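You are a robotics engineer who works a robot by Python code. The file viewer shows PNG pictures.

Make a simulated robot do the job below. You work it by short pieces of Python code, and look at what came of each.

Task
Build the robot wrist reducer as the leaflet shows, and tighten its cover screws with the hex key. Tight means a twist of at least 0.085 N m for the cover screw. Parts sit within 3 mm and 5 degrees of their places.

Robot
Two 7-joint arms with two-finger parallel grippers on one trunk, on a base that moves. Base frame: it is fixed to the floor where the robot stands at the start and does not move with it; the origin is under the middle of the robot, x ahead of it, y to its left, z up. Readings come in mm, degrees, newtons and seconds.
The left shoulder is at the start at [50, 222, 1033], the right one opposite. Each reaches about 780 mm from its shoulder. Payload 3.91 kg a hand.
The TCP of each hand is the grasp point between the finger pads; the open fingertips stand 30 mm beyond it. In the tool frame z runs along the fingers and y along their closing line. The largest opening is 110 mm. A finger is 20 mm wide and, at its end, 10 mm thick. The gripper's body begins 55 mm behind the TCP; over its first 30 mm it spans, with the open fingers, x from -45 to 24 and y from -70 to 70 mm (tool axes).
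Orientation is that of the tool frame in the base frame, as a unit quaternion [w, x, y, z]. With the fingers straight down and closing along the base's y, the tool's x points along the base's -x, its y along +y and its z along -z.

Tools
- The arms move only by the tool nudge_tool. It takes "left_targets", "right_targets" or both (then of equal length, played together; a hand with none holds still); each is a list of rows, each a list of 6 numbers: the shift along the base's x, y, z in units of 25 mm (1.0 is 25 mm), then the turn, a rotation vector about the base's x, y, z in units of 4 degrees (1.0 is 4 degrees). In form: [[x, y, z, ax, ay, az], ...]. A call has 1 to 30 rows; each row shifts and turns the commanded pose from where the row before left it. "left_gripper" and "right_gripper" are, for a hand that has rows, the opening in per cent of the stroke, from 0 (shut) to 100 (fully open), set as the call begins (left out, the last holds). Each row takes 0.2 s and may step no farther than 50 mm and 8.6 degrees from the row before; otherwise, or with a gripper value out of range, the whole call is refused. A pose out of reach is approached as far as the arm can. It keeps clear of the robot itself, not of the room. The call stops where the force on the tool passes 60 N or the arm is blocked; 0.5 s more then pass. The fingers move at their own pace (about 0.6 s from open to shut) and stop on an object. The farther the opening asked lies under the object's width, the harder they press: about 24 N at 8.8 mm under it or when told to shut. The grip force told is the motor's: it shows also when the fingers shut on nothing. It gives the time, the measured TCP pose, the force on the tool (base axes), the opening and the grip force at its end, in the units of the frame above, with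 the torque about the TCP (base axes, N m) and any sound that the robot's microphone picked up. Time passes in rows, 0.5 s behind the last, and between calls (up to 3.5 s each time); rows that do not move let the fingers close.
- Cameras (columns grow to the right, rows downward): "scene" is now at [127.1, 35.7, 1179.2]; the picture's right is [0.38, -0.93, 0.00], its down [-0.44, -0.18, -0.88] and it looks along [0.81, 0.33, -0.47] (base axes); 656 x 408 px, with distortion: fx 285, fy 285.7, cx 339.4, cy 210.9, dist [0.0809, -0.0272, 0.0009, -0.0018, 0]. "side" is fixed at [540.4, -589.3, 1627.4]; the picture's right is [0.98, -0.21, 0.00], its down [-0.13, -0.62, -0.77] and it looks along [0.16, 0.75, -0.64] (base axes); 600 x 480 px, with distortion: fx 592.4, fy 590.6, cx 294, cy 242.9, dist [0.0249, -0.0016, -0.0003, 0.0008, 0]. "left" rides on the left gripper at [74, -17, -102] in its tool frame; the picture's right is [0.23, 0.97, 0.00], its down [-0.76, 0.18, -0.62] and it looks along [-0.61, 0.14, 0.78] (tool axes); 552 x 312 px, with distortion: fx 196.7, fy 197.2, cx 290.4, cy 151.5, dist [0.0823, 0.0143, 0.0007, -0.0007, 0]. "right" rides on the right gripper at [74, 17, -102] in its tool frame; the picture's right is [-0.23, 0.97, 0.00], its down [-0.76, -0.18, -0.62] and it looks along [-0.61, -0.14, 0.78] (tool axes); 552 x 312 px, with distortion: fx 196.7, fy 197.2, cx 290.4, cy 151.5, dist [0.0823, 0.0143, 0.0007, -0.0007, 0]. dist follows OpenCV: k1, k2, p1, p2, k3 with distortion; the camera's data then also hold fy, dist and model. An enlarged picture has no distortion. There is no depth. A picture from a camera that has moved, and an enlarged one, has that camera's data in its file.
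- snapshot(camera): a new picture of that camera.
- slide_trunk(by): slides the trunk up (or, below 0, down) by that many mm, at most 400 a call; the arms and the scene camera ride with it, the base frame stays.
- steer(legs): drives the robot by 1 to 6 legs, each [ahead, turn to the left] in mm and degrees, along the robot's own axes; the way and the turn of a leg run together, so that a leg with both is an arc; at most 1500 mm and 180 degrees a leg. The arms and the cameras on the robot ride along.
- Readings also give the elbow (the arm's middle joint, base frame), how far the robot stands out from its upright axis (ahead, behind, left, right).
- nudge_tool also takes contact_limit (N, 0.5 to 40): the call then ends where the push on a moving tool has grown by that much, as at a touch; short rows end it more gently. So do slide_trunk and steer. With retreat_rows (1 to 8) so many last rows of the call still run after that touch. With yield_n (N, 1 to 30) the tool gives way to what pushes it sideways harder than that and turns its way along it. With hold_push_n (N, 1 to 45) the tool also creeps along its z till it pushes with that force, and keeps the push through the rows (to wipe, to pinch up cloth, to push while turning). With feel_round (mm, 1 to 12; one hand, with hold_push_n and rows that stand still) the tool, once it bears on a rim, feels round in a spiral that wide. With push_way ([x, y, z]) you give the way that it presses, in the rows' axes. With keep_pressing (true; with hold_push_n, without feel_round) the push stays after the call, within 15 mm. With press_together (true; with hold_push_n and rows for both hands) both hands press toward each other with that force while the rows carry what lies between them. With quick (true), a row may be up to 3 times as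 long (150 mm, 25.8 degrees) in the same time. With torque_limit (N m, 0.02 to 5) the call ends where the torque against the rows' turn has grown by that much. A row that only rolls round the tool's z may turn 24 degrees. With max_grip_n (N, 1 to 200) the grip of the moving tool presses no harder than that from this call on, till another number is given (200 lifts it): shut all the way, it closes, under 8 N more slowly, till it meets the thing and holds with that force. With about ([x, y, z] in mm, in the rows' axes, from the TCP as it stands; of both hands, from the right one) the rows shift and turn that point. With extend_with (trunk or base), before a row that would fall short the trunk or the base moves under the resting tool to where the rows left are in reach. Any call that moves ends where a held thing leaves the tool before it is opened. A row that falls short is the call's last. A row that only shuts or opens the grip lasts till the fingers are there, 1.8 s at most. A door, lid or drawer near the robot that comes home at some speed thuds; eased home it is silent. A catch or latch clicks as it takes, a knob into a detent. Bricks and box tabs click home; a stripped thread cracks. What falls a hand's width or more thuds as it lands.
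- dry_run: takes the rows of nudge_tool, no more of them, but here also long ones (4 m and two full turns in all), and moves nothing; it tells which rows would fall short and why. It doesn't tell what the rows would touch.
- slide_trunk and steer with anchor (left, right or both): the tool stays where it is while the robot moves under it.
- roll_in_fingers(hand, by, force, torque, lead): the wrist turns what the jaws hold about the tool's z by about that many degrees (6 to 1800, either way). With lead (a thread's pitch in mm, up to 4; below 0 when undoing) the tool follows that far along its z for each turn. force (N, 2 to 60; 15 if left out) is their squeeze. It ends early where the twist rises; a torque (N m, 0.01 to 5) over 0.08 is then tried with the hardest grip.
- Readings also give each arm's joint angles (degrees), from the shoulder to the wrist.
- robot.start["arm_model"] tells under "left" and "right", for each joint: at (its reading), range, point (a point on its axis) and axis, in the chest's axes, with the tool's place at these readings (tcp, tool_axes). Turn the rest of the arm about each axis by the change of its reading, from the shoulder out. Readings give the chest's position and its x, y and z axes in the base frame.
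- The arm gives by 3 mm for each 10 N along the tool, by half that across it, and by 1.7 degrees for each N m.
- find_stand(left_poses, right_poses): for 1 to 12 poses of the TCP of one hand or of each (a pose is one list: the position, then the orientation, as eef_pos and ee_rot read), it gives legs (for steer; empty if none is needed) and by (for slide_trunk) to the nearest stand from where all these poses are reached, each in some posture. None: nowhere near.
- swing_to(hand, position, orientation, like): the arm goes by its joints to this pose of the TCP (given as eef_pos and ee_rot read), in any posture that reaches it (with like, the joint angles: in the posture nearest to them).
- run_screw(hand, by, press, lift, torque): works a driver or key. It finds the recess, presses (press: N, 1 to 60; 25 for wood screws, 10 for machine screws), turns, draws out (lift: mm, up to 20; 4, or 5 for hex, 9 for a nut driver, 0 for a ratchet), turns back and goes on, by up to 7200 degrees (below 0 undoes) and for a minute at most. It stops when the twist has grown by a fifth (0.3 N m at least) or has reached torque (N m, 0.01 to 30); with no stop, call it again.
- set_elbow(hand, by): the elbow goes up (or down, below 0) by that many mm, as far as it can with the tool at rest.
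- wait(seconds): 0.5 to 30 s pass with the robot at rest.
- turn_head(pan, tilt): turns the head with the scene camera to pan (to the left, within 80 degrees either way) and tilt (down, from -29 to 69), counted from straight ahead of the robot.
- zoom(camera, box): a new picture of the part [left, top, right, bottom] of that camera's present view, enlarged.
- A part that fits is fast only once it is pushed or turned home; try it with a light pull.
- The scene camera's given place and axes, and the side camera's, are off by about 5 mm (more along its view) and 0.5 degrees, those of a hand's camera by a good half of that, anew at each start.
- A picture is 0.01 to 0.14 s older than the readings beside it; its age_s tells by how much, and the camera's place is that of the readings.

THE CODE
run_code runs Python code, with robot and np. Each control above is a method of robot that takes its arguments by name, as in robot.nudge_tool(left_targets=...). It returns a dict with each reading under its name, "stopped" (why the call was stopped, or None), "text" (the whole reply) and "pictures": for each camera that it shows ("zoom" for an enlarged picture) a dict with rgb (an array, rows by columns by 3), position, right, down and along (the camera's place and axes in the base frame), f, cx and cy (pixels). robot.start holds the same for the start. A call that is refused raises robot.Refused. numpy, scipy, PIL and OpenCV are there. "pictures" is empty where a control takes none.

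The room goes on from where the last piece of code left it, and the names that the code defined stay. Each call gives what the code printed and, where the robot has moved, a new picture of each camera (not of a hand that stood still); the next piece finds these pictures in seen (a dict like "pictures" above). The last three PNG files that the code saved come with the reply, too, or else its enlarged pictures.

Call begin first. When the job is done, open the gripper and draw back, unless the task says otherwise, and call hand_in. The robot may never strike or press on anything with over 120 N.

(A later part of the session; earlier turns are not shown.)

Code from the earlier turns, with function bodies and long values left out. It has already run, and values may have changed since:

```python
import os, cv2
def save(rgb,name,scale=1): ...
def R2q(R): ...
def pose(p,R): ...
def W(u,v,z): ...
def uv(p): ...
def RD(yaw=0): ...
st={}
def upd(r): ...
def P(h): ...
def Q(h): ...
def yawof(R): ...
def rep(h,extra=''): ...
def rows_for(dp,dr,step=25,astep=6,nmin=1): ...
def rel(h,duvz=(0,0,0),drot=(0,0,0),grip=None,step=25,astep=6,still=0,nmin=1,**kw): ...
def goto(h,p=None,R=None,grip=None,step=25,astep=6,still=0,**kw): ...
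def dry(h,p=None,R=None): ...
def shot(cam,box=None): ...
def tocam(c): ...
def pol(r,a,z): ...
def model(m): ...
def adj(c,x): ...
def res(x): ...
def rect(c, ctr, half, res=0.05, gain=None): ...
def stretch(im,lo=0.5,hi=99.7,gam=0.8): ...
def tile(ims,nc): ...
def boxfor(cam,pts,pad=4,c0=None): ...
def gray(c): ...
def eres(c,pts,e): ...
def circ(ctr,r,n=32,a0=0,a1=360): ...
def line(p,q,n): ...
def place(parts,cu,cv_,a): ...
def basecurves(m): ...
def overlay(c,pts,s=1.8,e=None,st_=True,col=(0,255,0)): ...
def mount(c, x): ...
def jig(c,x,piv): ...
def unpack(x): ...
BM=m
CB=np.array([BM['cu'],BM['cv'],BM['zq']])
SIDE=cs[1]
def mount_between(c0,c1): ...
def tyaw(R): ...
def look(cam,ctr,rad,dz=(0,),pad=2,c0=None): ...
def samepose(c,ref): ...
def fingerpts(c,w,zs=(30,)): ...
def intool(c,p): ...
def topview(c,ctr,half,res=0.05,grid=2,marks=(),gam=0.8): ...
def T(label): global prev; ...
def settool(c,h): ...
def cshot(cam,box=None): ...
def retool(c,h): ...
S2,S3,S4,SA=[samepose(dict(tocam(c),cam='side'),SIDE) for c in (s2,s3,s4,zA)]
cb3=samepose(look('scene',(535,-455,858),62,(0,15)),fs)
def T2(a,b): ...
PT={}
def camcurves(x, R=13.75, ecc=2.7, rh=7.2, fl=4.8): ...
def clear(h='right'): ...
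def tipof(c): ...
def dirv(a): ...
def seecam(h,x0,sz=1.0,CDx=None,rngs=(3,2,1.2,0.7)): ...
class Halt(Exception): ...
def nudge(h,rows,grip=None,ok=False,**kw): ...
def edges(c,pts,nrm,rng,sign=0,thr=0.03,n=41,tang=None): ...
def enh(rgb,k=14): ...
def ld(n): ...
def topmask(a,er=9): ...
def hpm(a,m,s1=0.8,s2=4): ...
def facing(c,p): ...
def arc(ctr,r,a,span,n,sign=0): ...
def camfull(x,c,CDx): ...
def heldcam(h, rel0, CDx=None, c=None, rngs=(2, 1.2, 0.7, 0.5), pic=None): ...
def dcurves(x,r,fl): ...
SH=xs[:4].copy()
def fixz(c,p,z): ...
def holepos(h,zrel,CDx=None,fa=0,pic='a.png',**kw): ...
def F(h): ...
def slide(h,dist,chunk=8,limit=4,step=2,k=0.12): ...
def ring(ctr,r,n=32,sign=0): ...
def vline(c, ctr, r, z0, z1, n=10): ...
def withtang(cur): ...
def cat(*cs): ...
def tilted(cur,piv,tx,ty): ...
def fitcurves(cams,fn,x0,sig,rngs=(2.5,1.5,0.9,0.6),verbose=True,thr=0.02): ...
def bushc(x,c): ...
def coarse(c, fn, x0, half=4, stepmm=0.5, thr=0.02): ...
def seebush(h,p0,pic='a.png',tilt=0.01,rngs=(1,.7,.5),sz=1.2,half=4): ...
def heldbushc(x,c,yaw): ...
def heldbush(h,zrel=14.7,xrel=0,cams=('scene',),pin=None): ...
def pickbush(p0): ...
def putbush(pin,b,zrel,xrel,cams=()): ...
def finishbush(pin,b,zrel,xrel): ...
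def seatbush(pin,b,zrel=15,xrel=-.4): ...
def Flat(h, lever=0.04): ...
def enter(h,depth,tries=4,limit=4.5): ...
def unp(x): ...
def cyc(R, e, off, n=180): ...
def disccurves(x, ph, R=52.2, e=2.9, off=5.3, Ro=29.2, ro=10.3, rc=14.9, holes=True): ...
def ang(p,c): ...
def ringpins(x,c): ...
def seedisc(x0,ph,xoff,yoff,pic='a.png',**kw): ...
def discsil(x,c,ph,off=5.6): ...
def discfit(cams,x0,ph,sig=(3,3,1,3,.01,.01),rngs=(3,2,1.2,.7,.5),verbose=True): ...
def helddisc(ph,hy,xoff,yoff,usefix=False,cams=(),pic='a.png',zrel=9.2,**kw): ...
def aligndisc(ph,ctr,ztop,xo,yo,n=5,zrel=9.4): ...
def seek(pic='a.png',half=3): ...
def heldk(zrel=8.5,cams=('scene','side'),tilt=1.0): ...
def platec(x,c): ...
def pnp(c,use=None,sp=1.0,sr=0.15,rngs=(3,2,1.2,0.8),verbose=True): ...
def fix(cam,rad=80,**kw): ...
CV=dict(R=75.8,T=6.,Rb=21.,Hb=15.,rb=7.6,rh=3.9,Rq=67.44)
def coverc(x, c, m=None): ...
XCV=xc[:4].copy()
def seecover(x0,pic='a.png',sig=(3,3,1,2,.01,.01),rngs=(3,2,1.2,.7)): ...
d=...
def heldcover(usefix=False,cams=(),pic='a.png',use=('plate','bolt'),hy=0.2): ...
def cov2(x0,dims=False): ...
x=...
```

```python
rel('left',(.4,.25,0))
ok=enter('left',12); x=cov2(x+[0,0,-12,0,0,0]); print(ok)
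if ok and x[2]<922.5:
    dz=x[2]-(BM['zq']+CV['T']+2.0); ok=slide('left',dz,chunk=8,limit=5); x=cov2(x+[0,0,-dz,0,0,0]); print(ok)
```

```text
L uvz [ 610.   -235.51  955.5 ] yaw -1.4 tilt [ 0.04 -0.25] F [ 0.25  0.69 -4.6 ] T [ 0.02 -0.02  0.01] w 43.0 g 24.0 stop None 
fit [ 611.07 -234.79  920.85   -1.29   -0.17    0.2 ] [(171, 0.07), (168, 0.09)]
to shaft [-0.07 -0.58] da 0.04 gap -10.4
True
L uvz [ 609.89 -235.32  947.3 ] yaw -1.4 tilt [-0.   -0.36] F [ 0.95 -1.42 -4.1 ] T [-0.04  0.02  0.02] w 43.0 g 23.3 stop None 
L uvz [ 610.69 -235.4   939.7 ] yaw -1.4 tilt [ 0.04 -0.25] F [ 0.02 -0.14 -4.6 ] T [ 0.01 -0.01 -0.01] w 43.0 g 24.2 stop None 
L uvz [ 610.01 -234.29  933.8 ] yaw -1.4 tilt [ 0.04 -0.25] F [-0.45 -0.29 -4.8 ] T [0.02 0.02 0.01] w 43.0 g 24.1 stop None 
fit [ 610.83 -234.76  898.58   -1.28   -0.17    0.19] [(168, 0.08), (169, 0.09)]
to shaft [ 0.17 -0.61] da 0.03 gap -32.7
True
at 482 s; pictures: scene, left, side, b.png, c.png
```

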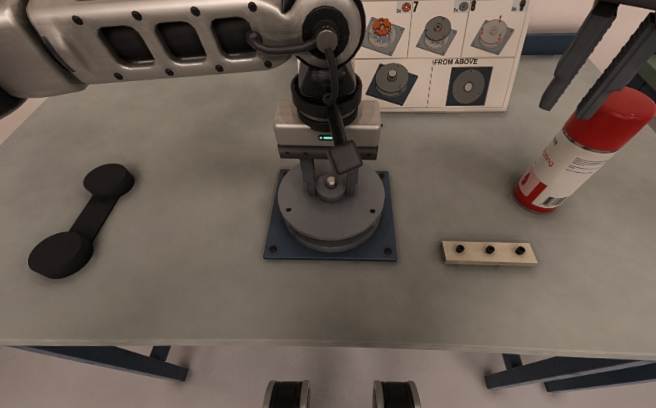

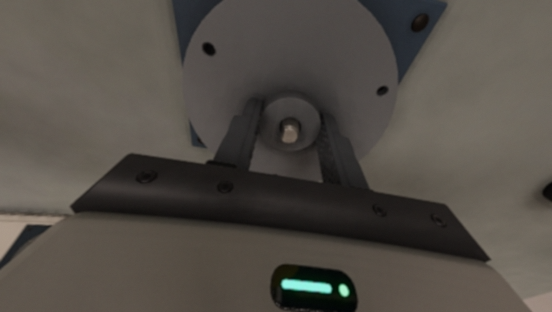

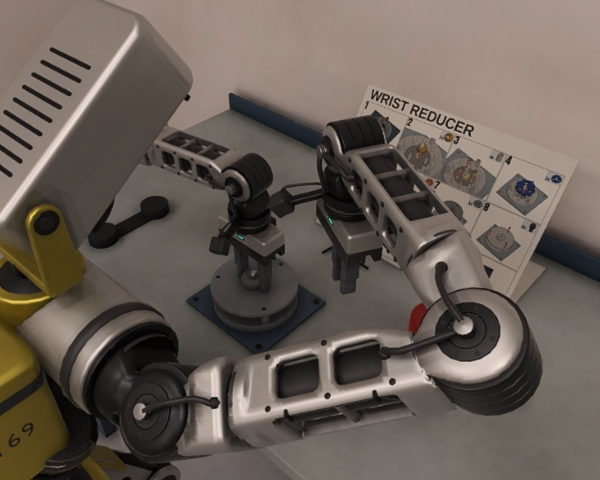

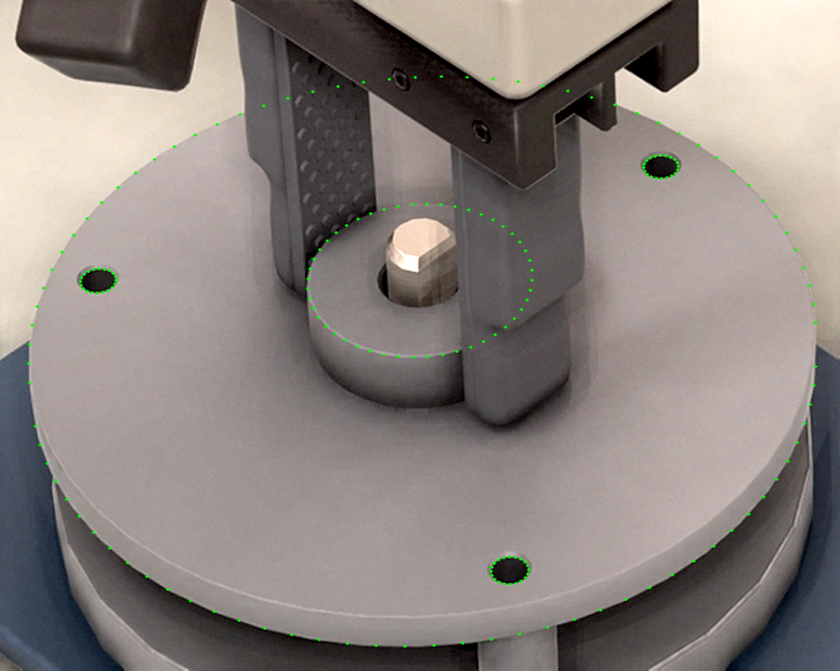

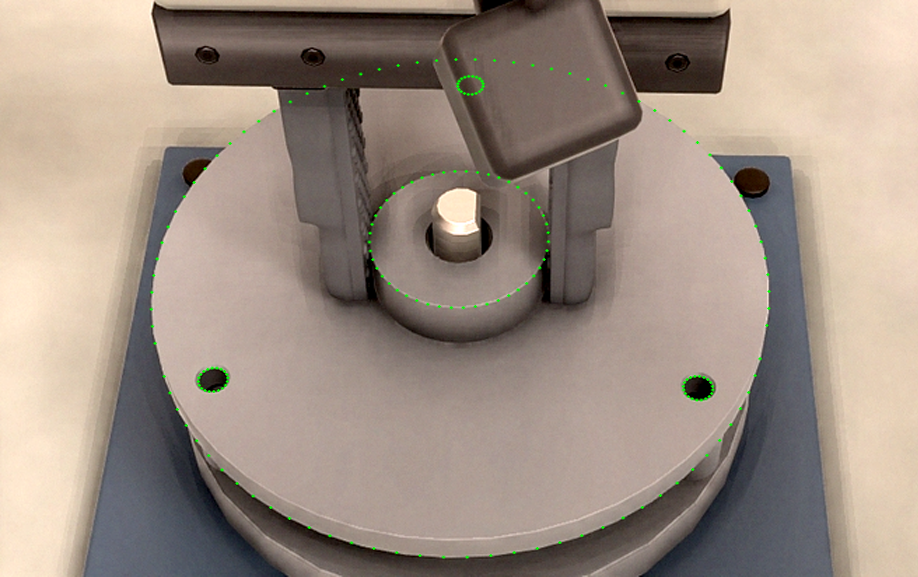

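```python
for i in range(6):
    e=CB[:2]-x[:2]
    if np.linalg.norm(e)<0.28: break
    rel('left',(.6*e[0],.6*e[1],0),still=2); x=cov2(x+np.r_[.6*e,0,0,0,0])
rel('left',(0,0,-(x[2]-BM['zq']-CV['T'])-1.5),step=0.6,contact_limit=5,still=3,ok=True); rep('left')
x=cov2(x+[0,0,-1.8,0,0,0]); print(CB[:2]-x[:2])
```

```text
fit [ 611.   -235.96  898.42   -1.31   -0.13    0.14] [(170, 0.07), (172, 0.1)]
to shaft [0.   0.59] da 0.06 gap -32.9
fit [ 610.91 -235.87  898.28   -1.31   -0.21    0.19] [(170, 0.07), (171, 0.09)]
to shaft [0.08 0.5 ] da 0.06 gap -33.0
fit [ 611.1  -234.72  898.89   -1.29   -0.17    0.21] [(166, 0.07), (168, 0.1)]
to shaft [-0.1  -0.65] da 0.04 gap -32.4
fit [ 611.29 -235.95  898.48   -1.33   -0.14    0.14] [(164, 0.07), (173, 0.11)]
to shaft [-0.29  0.58] da 0.08 gap -32.8
fit [ 610.76 -234.9   898.75   -1.24   -0.15    0.1 ] [(169, 0.08), (165, 0.08)]
to shaft [ 0.24 -0.46] da -0.01 gap -32.5
fit [ 610.9  -234.76  898.2    -1.29   -0.1     0.17] [(169, 0.08), (169, 0.08)]
to shaft [ 0.1  -0.61] da 0.04 gap -33.1
L uvz [ 610.08 -235.57  932.6 ] yaw -1.4 tilt [ 0.11 -0.04] F [-1.01 -0.38 -0.3 ] T [ 0.12 -0.02  0.05] w 43.0 g 23.3 stop None 
fit [ 611.03 -234.9   897.38   -1.34    0.08   -0.1 ] [(163, 0.07), (174, 0.09)]
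to shaft [-0.03 -0.47] da 0.09 gap -33.9
[ 0.11 -0.46]
at 489 s; pictures: scene, side, b.png, c.png
```

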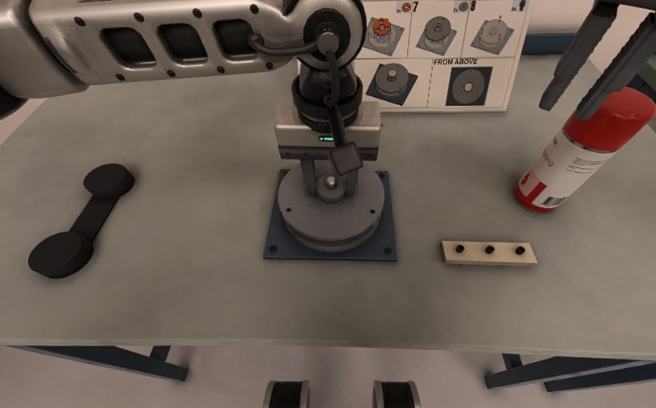

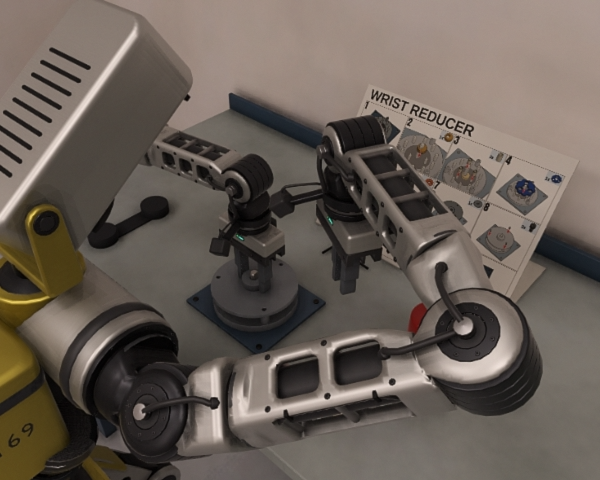

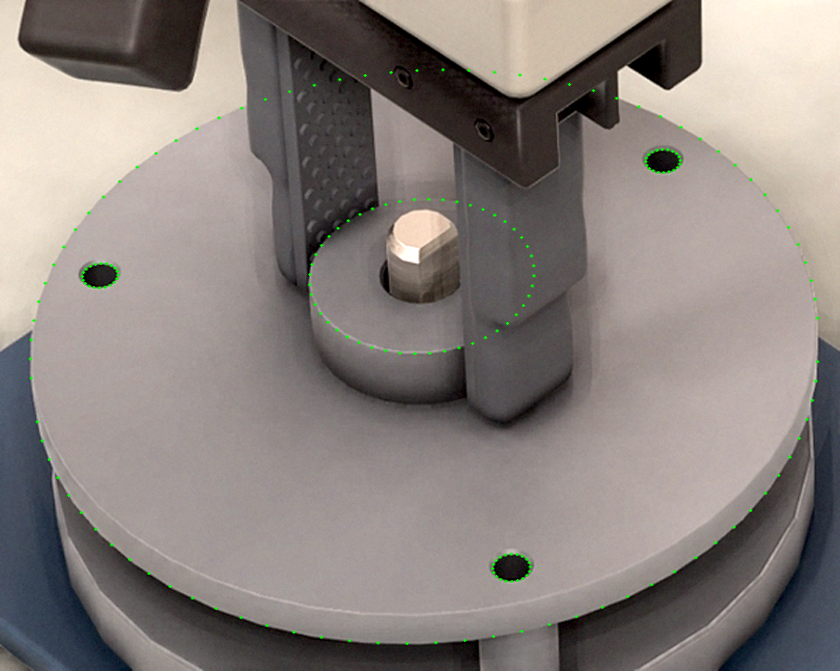

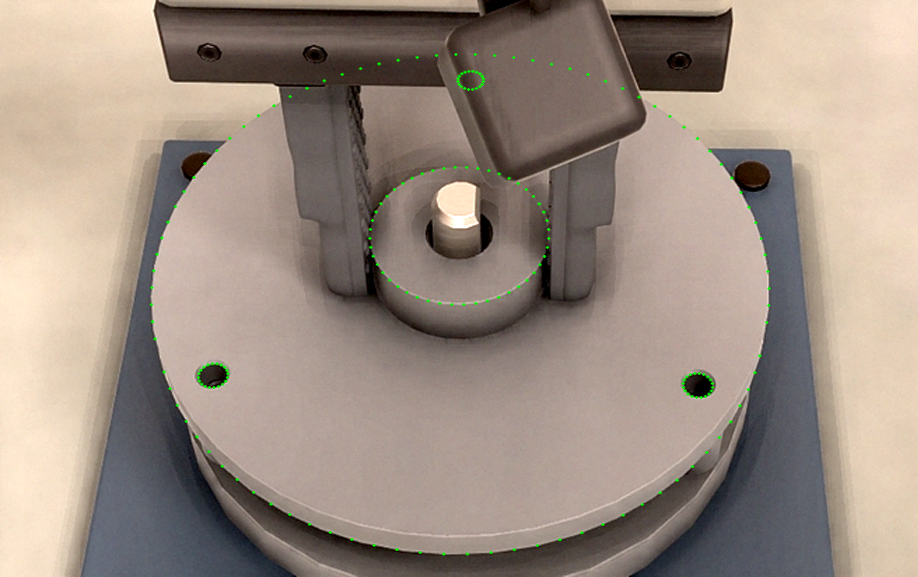

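```python
for i in range(8):
    e=CB[:2]-x[:2]
    if np.linalg.norm(e)<0.25: break
    s=e/np.linalg.norm(e)*0.3
    rel('left',(s[0],s[1],0),still=2); x=cov2(x); rep('left')
rel('left',grip=50,nmin=3); rel('left',(0,0,12),step=3,contact_limit=5); rel('left',(0,0,50),step=10)
x=cov2(x); COV=x[:4].copy(); print(COV,CB[:2]-x[:2])
```

```text
fit [ 611.11 -235.18  897.38   -1.29    0.05   -0.04] [(169, 0.06), (174, 0.11)]
to shaft [-0.11 -0.19] da 0.04 gap -33.9
L uvz [ 610.2  -235.91  932.6 ] yaw -1.3 tilt [ 0.11 -0.04] F [-0.74  1.03  0.4 ] T [ 0.09 -0.09  0.  ] w 43.0 g 24.0 stop None 
fit [ 611.04 -235.45  897.41   -1.3     0.1    -0.05] [(192, 0.08), (188, 0.09)]
to shaft [-0.05  0.08] da 0.05 gap -33.9
[ 611.04 -235.45  897.41   -1.3 ] [0.1 0.1]
at 493 s; pictures: scene, left, side, b.png, c.png
```

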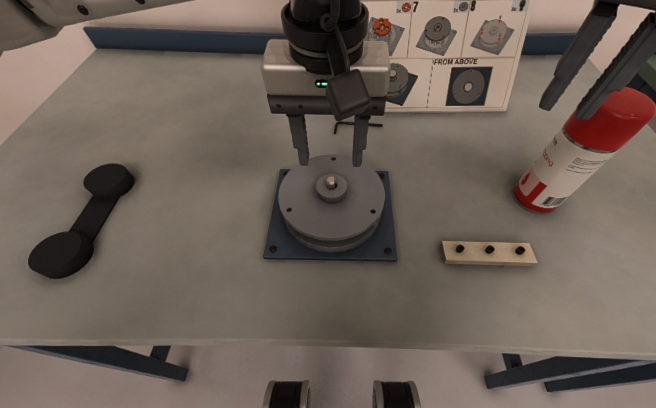

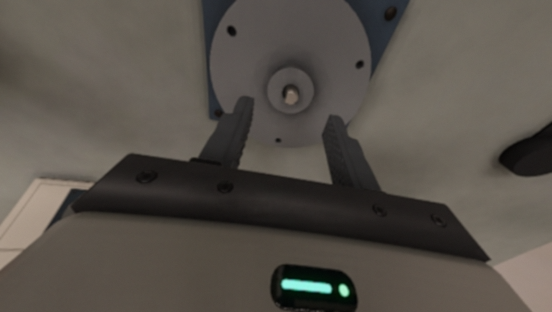

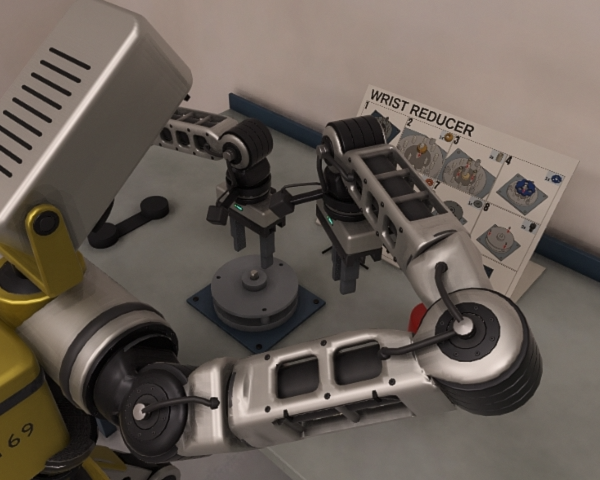

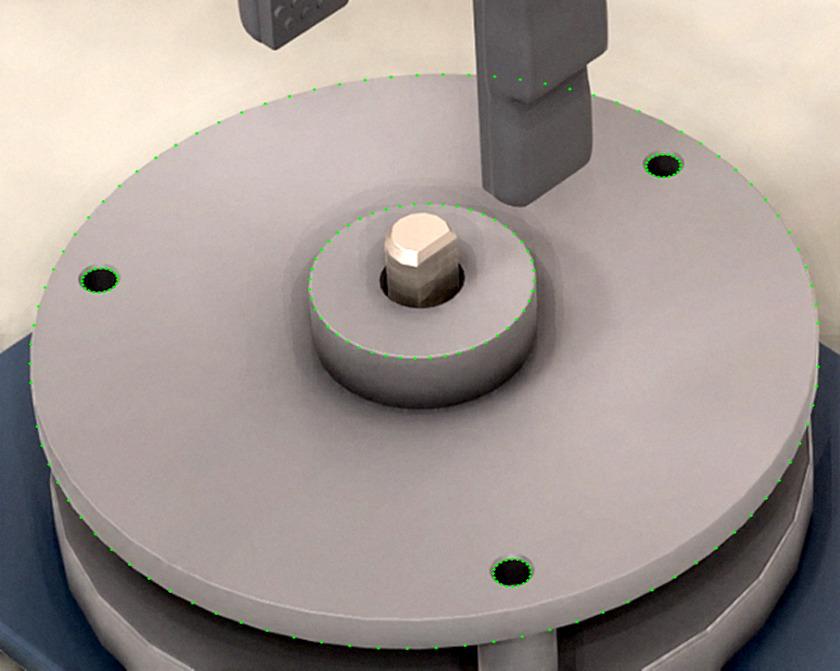

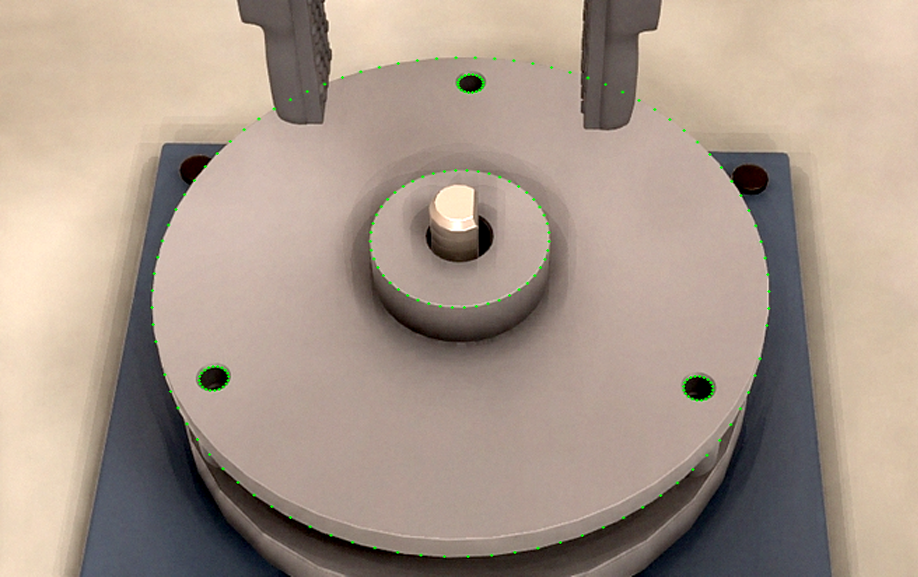

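```python
goto('left',(620,-20,1030),RD(20))
goto('right',(560,-415,1000),RD(-30),grip=22); rep('right',clear())
print(dry('right',(537,-414.5,894),RD(-30)))
goto('right',(537,-414.5,915),RD(-30),still=1); rep('right',clear())
UC=('plate','bolt','cover')
fs=fix('scene',use=UC)
c=look('right',PT['s1']-[0,0,5],14,(-6,6)); save(stretch(c['rgb'],gam=.55),'a.png',1.8); SR=c
SS=samepose(look('scene',PT['s2']-[0,0,5],16,(-6,6)),fs); save(stretch(SS['rgb'],gam=.55),'b.png',1.5)
```

```text
R uvz [ 560.5  -414.58  999.7 ] yaw -30.1 tilt [0.16 0.03] F [ 0.27  0.55 -0.1 ] T [ 0.01  0.03 -0.01] w 23.9 g 0.2 stop None axis-to-can [263, 197] elbow [ 457. -679. 1228.] j [124.9, 47.3, -112.0, 126.2, -68.6, 80.7, -77.2] chest z 1113
every row is in reach
R uvz [ 536.06 -413.64  914.7 ] yaw -30.1 tilt [0.06 0.1 ] F [-0.42 -0.93 -1.5 ] T [-0.02 -0.04 -0.02] w 23.9 g 0.0 stop None axis-to-can [234, 148] elbow [ 476. -681. 1196.] j [115.8, 47.1, -119.7, 133.8, -84.1, 70.9, -68.6] chest z 1113
pnp scene [ 0.7   0.02  0.56 -0.04  0.07 -0.04] n 342 med 0.12
at 498 s; pictures: scene, right, left, side, a.png, b.png
```

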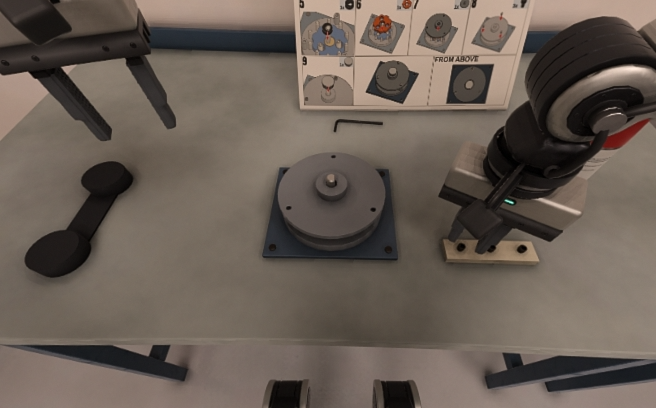

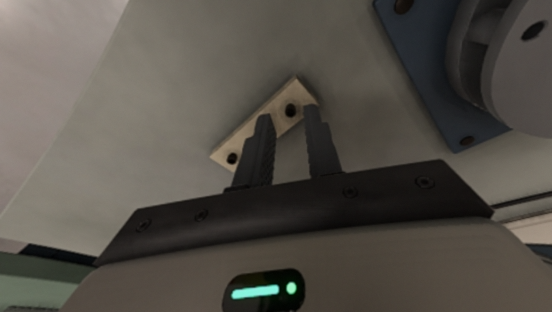

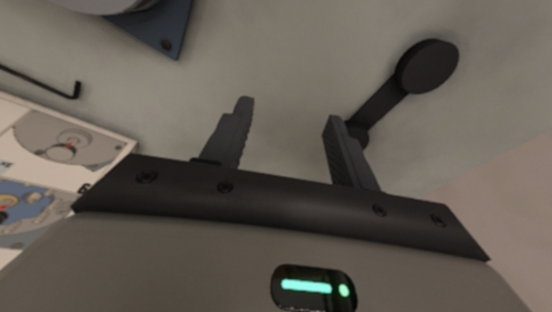

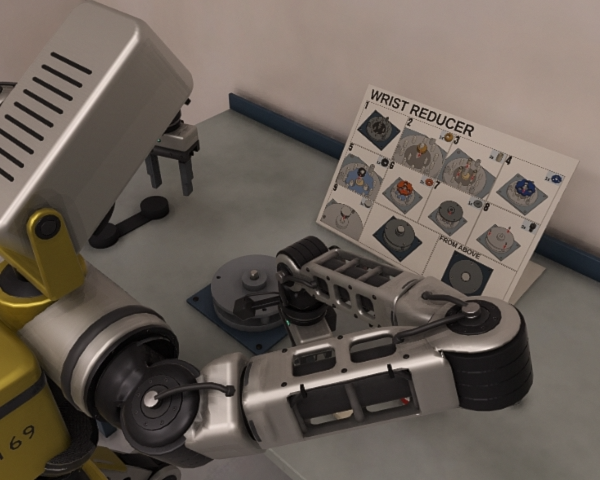

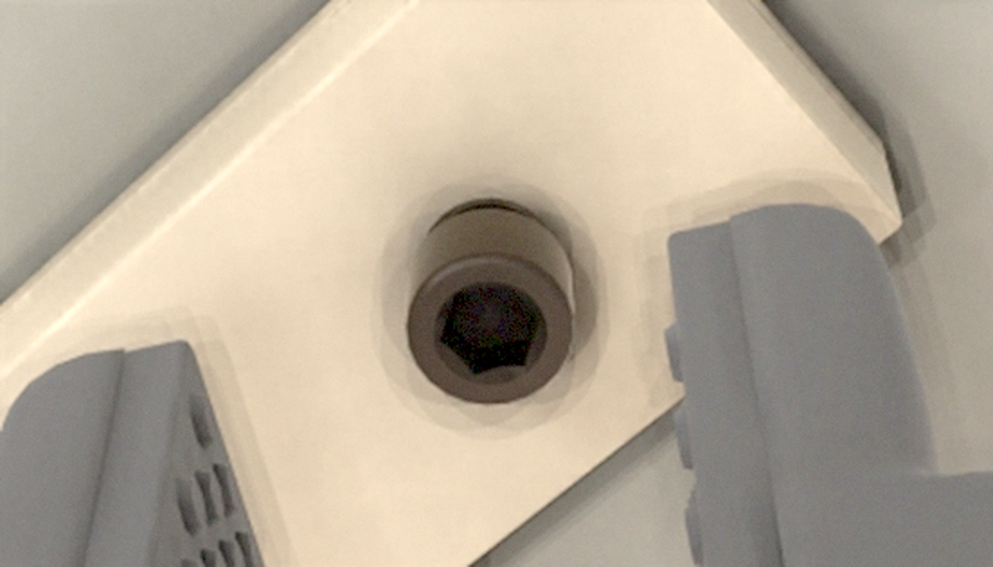

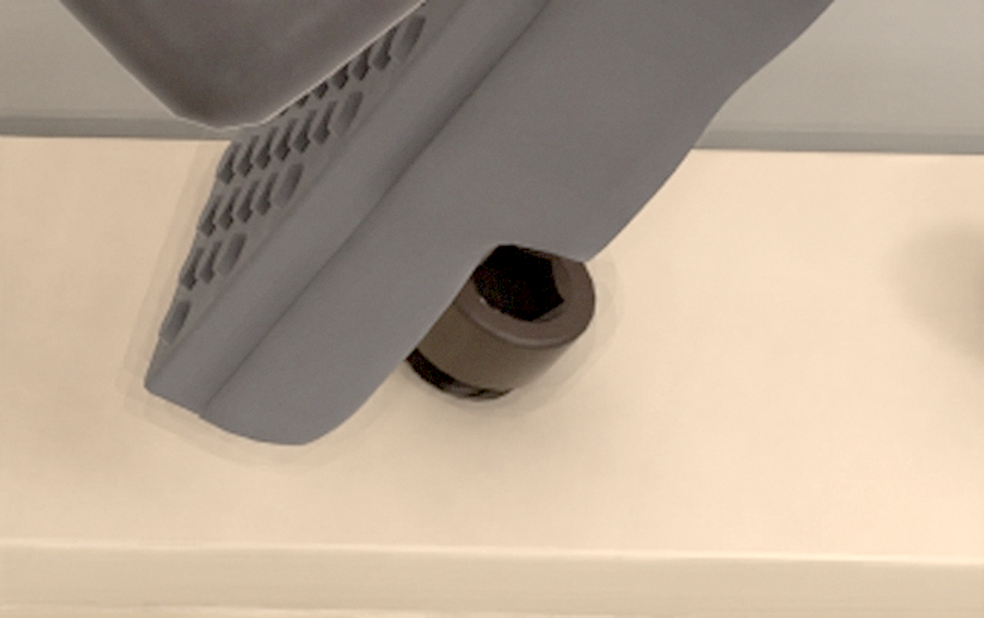

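```python
RS=5.0; HS=6.0
def screwc(x,c,RS_=None,HS_=None):
    R_=RS if RS_ is None else RS_; H_=HS if HS_ is None else HS_
    a=facing(c,x[:3]); return cat(arc(x[:3]-[0,0,.3],R_,a+180,85,24,1),vline(c,x[:3],R_,x[2]-H_+.7,x[2]-.7,5),arc(x[:3]-[0,0,H_],R_,a,75,18,0))
xx=fitcurves([S4,cb3],lambda x,c:screwc(x[:3],c,x[3],x[4]),[*PT['s1'],5,6],[1,1,1,.5,1],rngs=(.8,.6,.4)); RS,HS=xx[3:]
def seescrew(h,p0,pic='a.png',half=3.5,sz=1.0):
    c=look(h,np.array(p0)-[0,0,3],13,(-5,5)); fn=lambda x,c:screwc(x,c)
    x=fitcurves([c],fn,coarse(c,fn,p0,half),[3,3,sz],rngs=(.8,.6,.4))
    d=x[:3]-tipof(c); print('head top - tip',d); save(overlay(c,fn(x,c)[0]),pic); return c,x,d
c,x,d=seescrew('right',PT['s1'])
save(overlay(cb3,screwc(xx[:3],cb3)[0],1.6)[250:450,170:400],'b.png',3)
```

```text
fit [ 536.95 -414.94  866.8     4.92    6.31] [(51, 0.08), (52, 0.12)]
fit [ 537.14 -414.75  866.76] [(52, 0.07)]
head top - tip [  1.48   0.43 -15.17]
at 498 s; pictures: a.png, b.png
```

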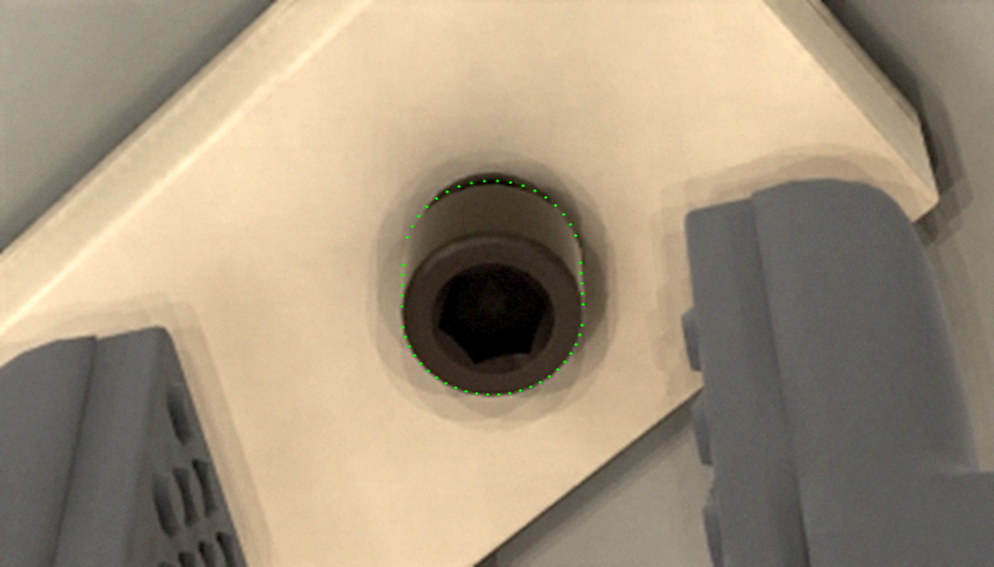

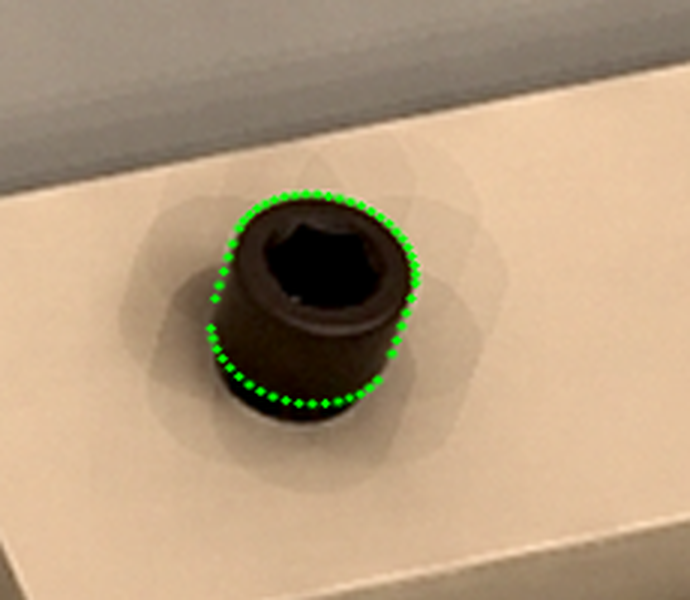

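```python
RS,HS=4.95,6.1
def pickscrew(p0,depth=6.8):
    c,x,d=seescrew('right',p0)
    rel('right',(.9*d[0],.9*d[1],d[2]+1),step=5,contact_limit=4,still=1)
    for i in range(4):
        c,x,d=seescrew('right',p0)
        if i>0 and np.linalg.norm(d[:2])<0.6 and abs(d[2]-depth)<0.8: break
        rel('right',(.6*d[0],.6*d[1],(d[2]-depth) if abs(d[2]-depth)>.6 else 0),step=3,contact_limit=4,still=1)
    c,x,d=seescrew('right',p0); xr=float(-d@dirv(tyaw(c['tR']))); rep('right',clear())
    rel('right',grip=0,nmin=3); rep('right')
    rel('right',(0,0,16),step=2,contact_limit=5,still=1); rep('right')
    return d[2],xr
zr,xr=pickscrew(PT['s1']); print(zr,xr)
rel('right',(0,0,20),step=8)
c0=cshot('right'); c=look('right',tipof(c0)+[0,0,-2],14,(-10,10)); save(stretch(c['rgb'],gam=.55),'a.png',1.6)
c=look('scene',tipof(c0)+[0,0,-2],20,(-12,12)); save(stretch(c['rgb'],gam=.55),'b.png',1.4)
```

```text
fit [ 537.21 -414.85  866.55] [(52, 0.05)]
head top - tip [  1.55   0.33 -15.38]
fit [ 538.11 -414.23  866.44] [(52, 0.09)]
head top - tip [-0.03 -0.22 -0.71]
fit [ 537.63 -413.75  866.32] [(52, 0.06)]
head top - tip [ 0.61 -0.26  6.18]
fit [ 537.39 -413.72  866.09] [(52, 0.09)]
head top - tip [-0.82  0.15  8.3 ]
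fit [ 538.63 -414.08  866.46] [(52, 0.04)]
head top - tip [-0.06 -0.59  4.74]
fit [ 538.81 -414.2   866.28] [(52, 0.08)]
head top - tip [0.38 0.03 7.71]
R uvz [ 536.22 -414.62  892.2 ] yaw -30.1 tilt [0.06 0.1 ] F [ 1.17  0.26 -0.3 ] T [ 0.02 -0.03 -0.03] w 23.9 g 0.0 stop None axis-to-can [223, 134] elbow [ 482. -679. 1186.] j [112.3, 46.3, -121.4, 133.2, -88.7, 68.9, -67.4] chest z 1113
R uvz [ 536.22 -414.62  892.1 ] yaw -30.1 tilt [0.06 0.1 ] F [0.09 0.3  0.1 ] T [ 0.02 -0.02 -0.03] w 9.1 g 23.8 stop None 
R uvz [ 538.68 -414.79  907.8 ] yaw -30.1 tilt [0.06 0.1 ] F [0.22 0.82 0.2 ] T [ 0.   -0.03 -0.03] w 9.1 g 24.2 stop None 
7.706488481241763 -0.31352349070554775
at 506 s; pictures: scene, right, side, a.png, b.png
```

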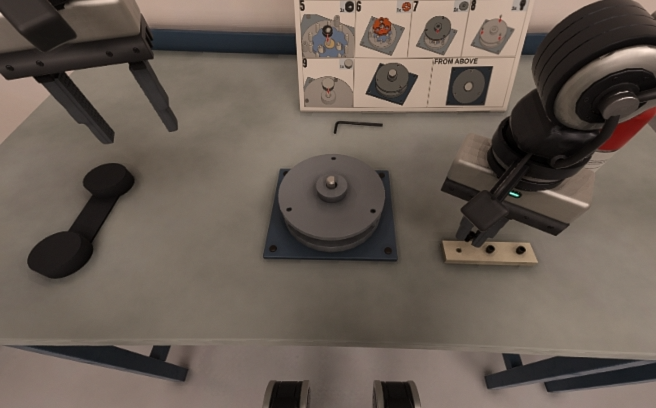

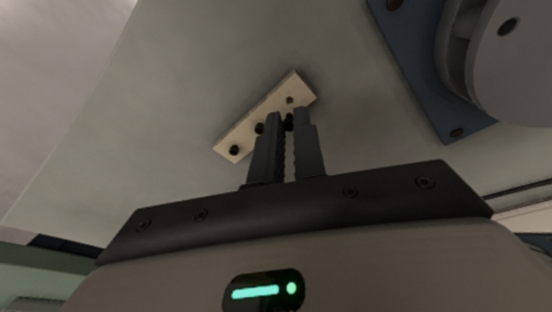

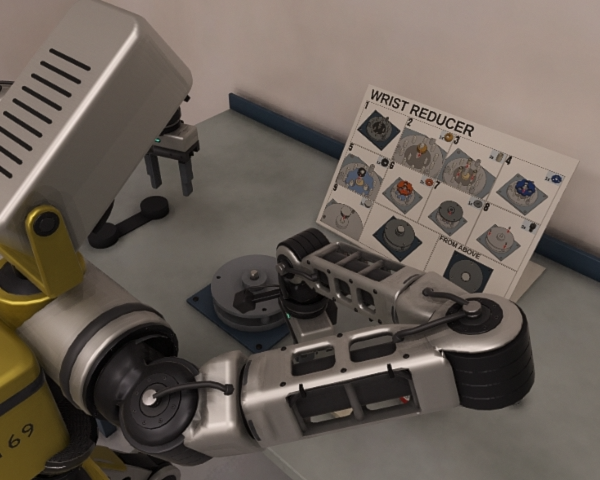

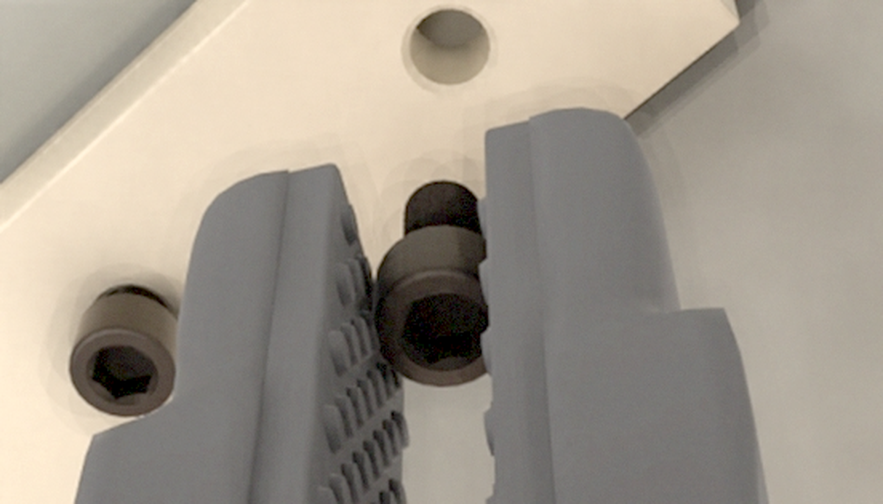

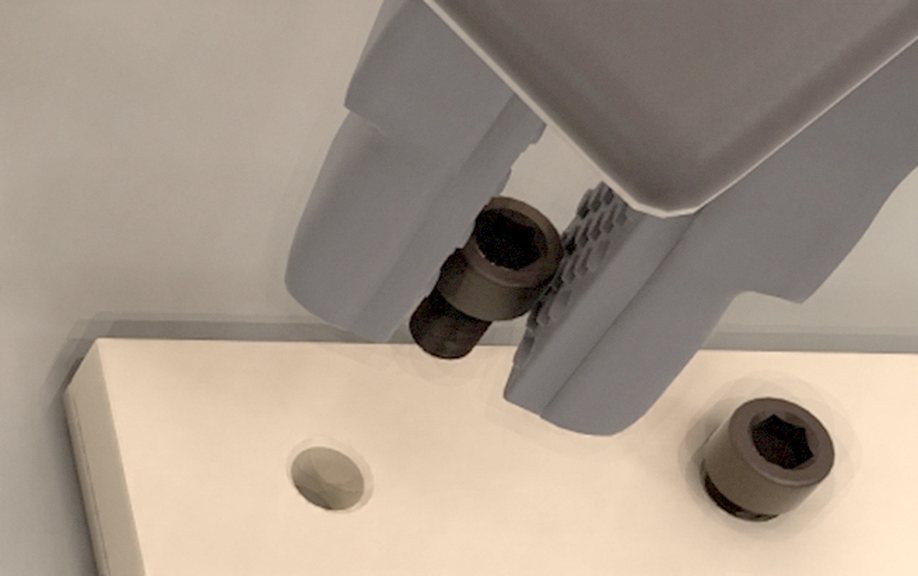

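```python
HOLES=[np.array([CB[0],CB[1],0])+67.4*dirv(-1.27+120*k) for k in range(3)]
ZC=COV[2]
rel('right',(0,0,25),step=8)
goto('right',(*HOLES[0][:2],955),RD(-8),step=12,astep=4)
goto('right',(*HOLES[0][:2],948),RD(-8),step=5,contact_limit=4,still=1); rep('right',clear())
LS=10.; RSH=2.9
def heldscrewc(x,c,yaw,L=None):
    L=LS if L is None else L
    t=x[:3]; a=facing(c,t)
    parts=[arc(t-[0,0,.3],RS,yaw,40,10),arc(t-[0,0,HS],RS,yaw+180,35,10),arc(t-[0,0,HS+L-.3],RSH,a,70,14,1),vline(c,t,RSH,t[2]-HS-L+.8,t[2]-HS-L+3.5,4)]
    if np.cos(np.radians(a-yaw))>0: parts[0]=arc(t-[0,0,.3],RS,yaw+180,40,10); parts[1]=arc(t-[0,0,HS],RS,yaw,35,10)
    return tilted(cat(*parts),t-[0,0,HS+L],x[3],x[4])
def heldscrew(hole,zr,xr,cams=('scene',),fitL=False):
    global LS
    f=fix('right',verbose=False,use=UC); yaw=tyaw(f['tR']); p0=tipof(f)+[0,0,zr]-xr*dirv(yaw)
    cs_=[samepose(look('right',p0-[0,0,10],12,(-12,12)),f)]
    for n in cams: cs_.append(samepose(look(n,p0-[0,0,12],14,(-14,14)),SIDE if n=='side' else fix(n,verbose=False,use=UC)))
    if fitL:
        x=fitcurves(cs_,lambda x,c:heldscrewc(x[:5],c,yaw,x[5]),[*p0,0,0,LS],[1,1,1,1,1,2],rngs=(1.5,1,.7,.5)); LS=x[5]; x=x[:5]
    else: x=fitcurves(cs_,lambda x,c:heldscrewc(x,c,yaw),[*p0,0,0],[1,1,.7,1.5,1.5],rngs=(.9,.6,.4))
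    b=x[:3]-[0,0,HS+LS]; d=x[:3]-tipof(f); print('in hand x %.2f y %.2f z %.2f'%(-d@dirv(yaw),d@dirv(yaw+90),d[2]),'to hole',hole[:2]-b[:2],'tip above cover %.1f'%(b[2]-ZC))
    ims=[]
    for c in cs_:
        c2=dict(c); c2['rgb']=stretch(c['rgb'],gam=.55)
        im=overlay(c2,np.r_[heldscrewc(x,c,yaw)[0],circ([hole[0],hole[1],ZC],3.6,16)[0]],1.0,st_=False); ims.append(cv2.resize(im,None,fx=400/im.shape[0],fy=400/im.shape[0]))
    save(tile(ims,2),'a.png'); return b
b=heldscrew(HOLES[0],zr,xr,fitL=True)
```

```text
R uvz [ 677.96 -236.21  947.4 ] yaw -8.0 tilt [0.26 0.02] F [ 0.48  0.15 -0.8 ] T [-0.03 -0.04 -0.04] w 9.1 g 23.7 stop None axis-to-can [174, 174] elbow [ 562. -499. 1190.] j [106.5, 7.6, -107.2, 82.2, -71.7, 78.0, -101.8] chest z 1112
fit [ 679.71 -235.85  922.25   -0.08    0.2    10.85] [(40, 0.05), (42, 0.06)]
in hand x -0.20 y -0.01 z 8.23 to hole [-1.19 -1.  ] tip above cover 7.9
at 512 s; pictures: scene, right, side, a.png
```

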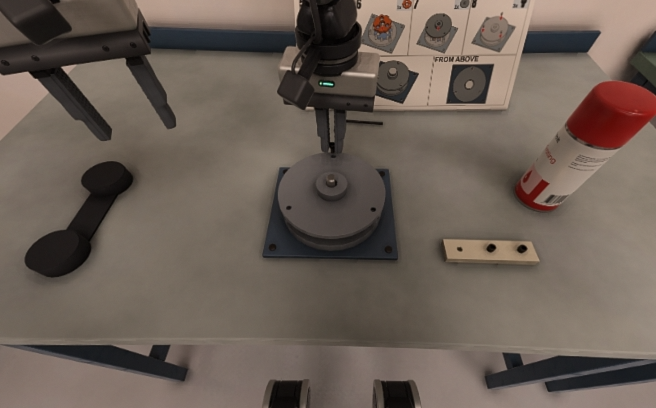

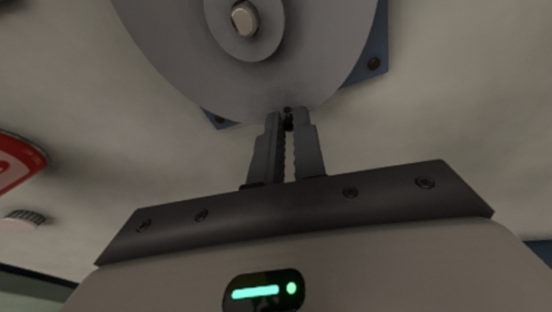

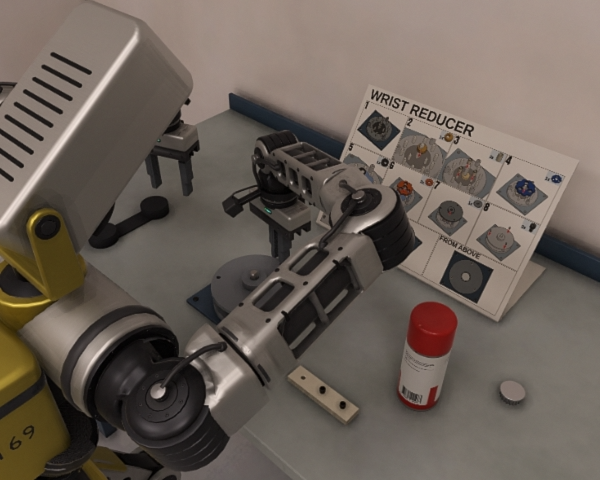

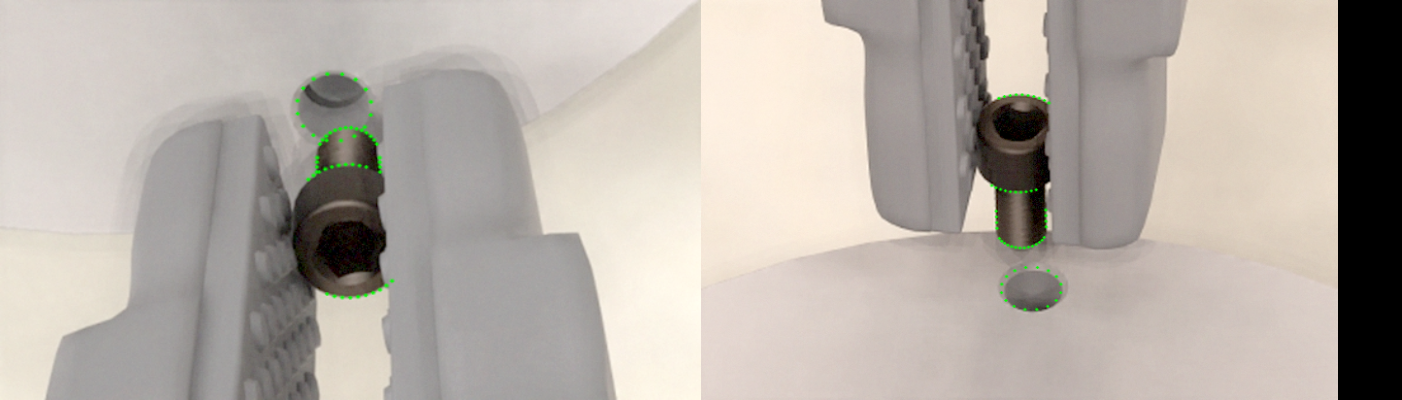

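```python
def alignscrew(hole,b,zr,xr,cams=('scene',)):
    for i in range(6):
        e=hole[:2]-b[:2]; gap=b[2]-ZC
        if gap<2.8 and np.linalg.norm(e)<0.45: break
        g=0.8 if i==0 else 0.55
        rel('right',(g*e[0],g*e[1],(1.7-gap) if gap>2.6 else 0),step=3,contact_limit=4,still=2)
        b=heldscrew(hole,zr,xr,cams)
    return b
zr=8.0; xr=-.25
b=alignscrew(HOLES[0],b,zr,xr)
b=heldscrew(HOLES[0],zr,xr,('scene','side'))
```

```text
fit [ 678.66 -236.3   915.9    -0.16    0.32] [(37, 0.09), (39, 0.05)]
in hand x -0.11 y 0.03 z 8.51 to hole [-0.13 -0.55] tip above cover 1.5
fit [ 678.89 -237.38  916.09   -0.03    0.13] [(38, 0.07), (42, 0.05)]
in hand x -0.24 y 0.00 z 8.44 to hole [-0.37  0.54] tip above cover 1.7
fit [ 678.79 -236.36  916.24    0.06    0.45] [(37, 0.06), (41, 0.05)]
in hand x -0.10 y 0.06 z 8.46 to hole [-0.26 -0.48] tip above cover 1.9
fit [ 678.73 -236.36  916.09   -0.09    0.32] [(38, 0.08), (40, 0.06)]
in hand x -0.12 y 0.00 z 8.47 to hole [-0.2  -0.49] tip above cover 1.7
fit [ 678.91 -237.41  916.03   -0.01    0.17] [(35, 0.05), (42, 0.05)]
in hand x -0.26 y 0.01 z 8.36 to hole [-0.38  0.57] tip above cover 1.7
fit [ 678.46 -237.5   916.58   -0.08    0.02] [(35, 0.05), (42, 0.07)]
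in hand x -0.34 y -0.00 z 8.26 to hole [0.07 0.66] tip above cover 2.2
fit [ 678.42 -237.47  916.66   -0.17   -0.1 ] [(37, 0.05), (42, 0.06), (9, 0.12)]
in hand x -0.30 y 0.00 z 8.38 to hole [0.11 0.63] tip above cover 2.3
at 517 s; pictures: scene, right, side, a.png
```

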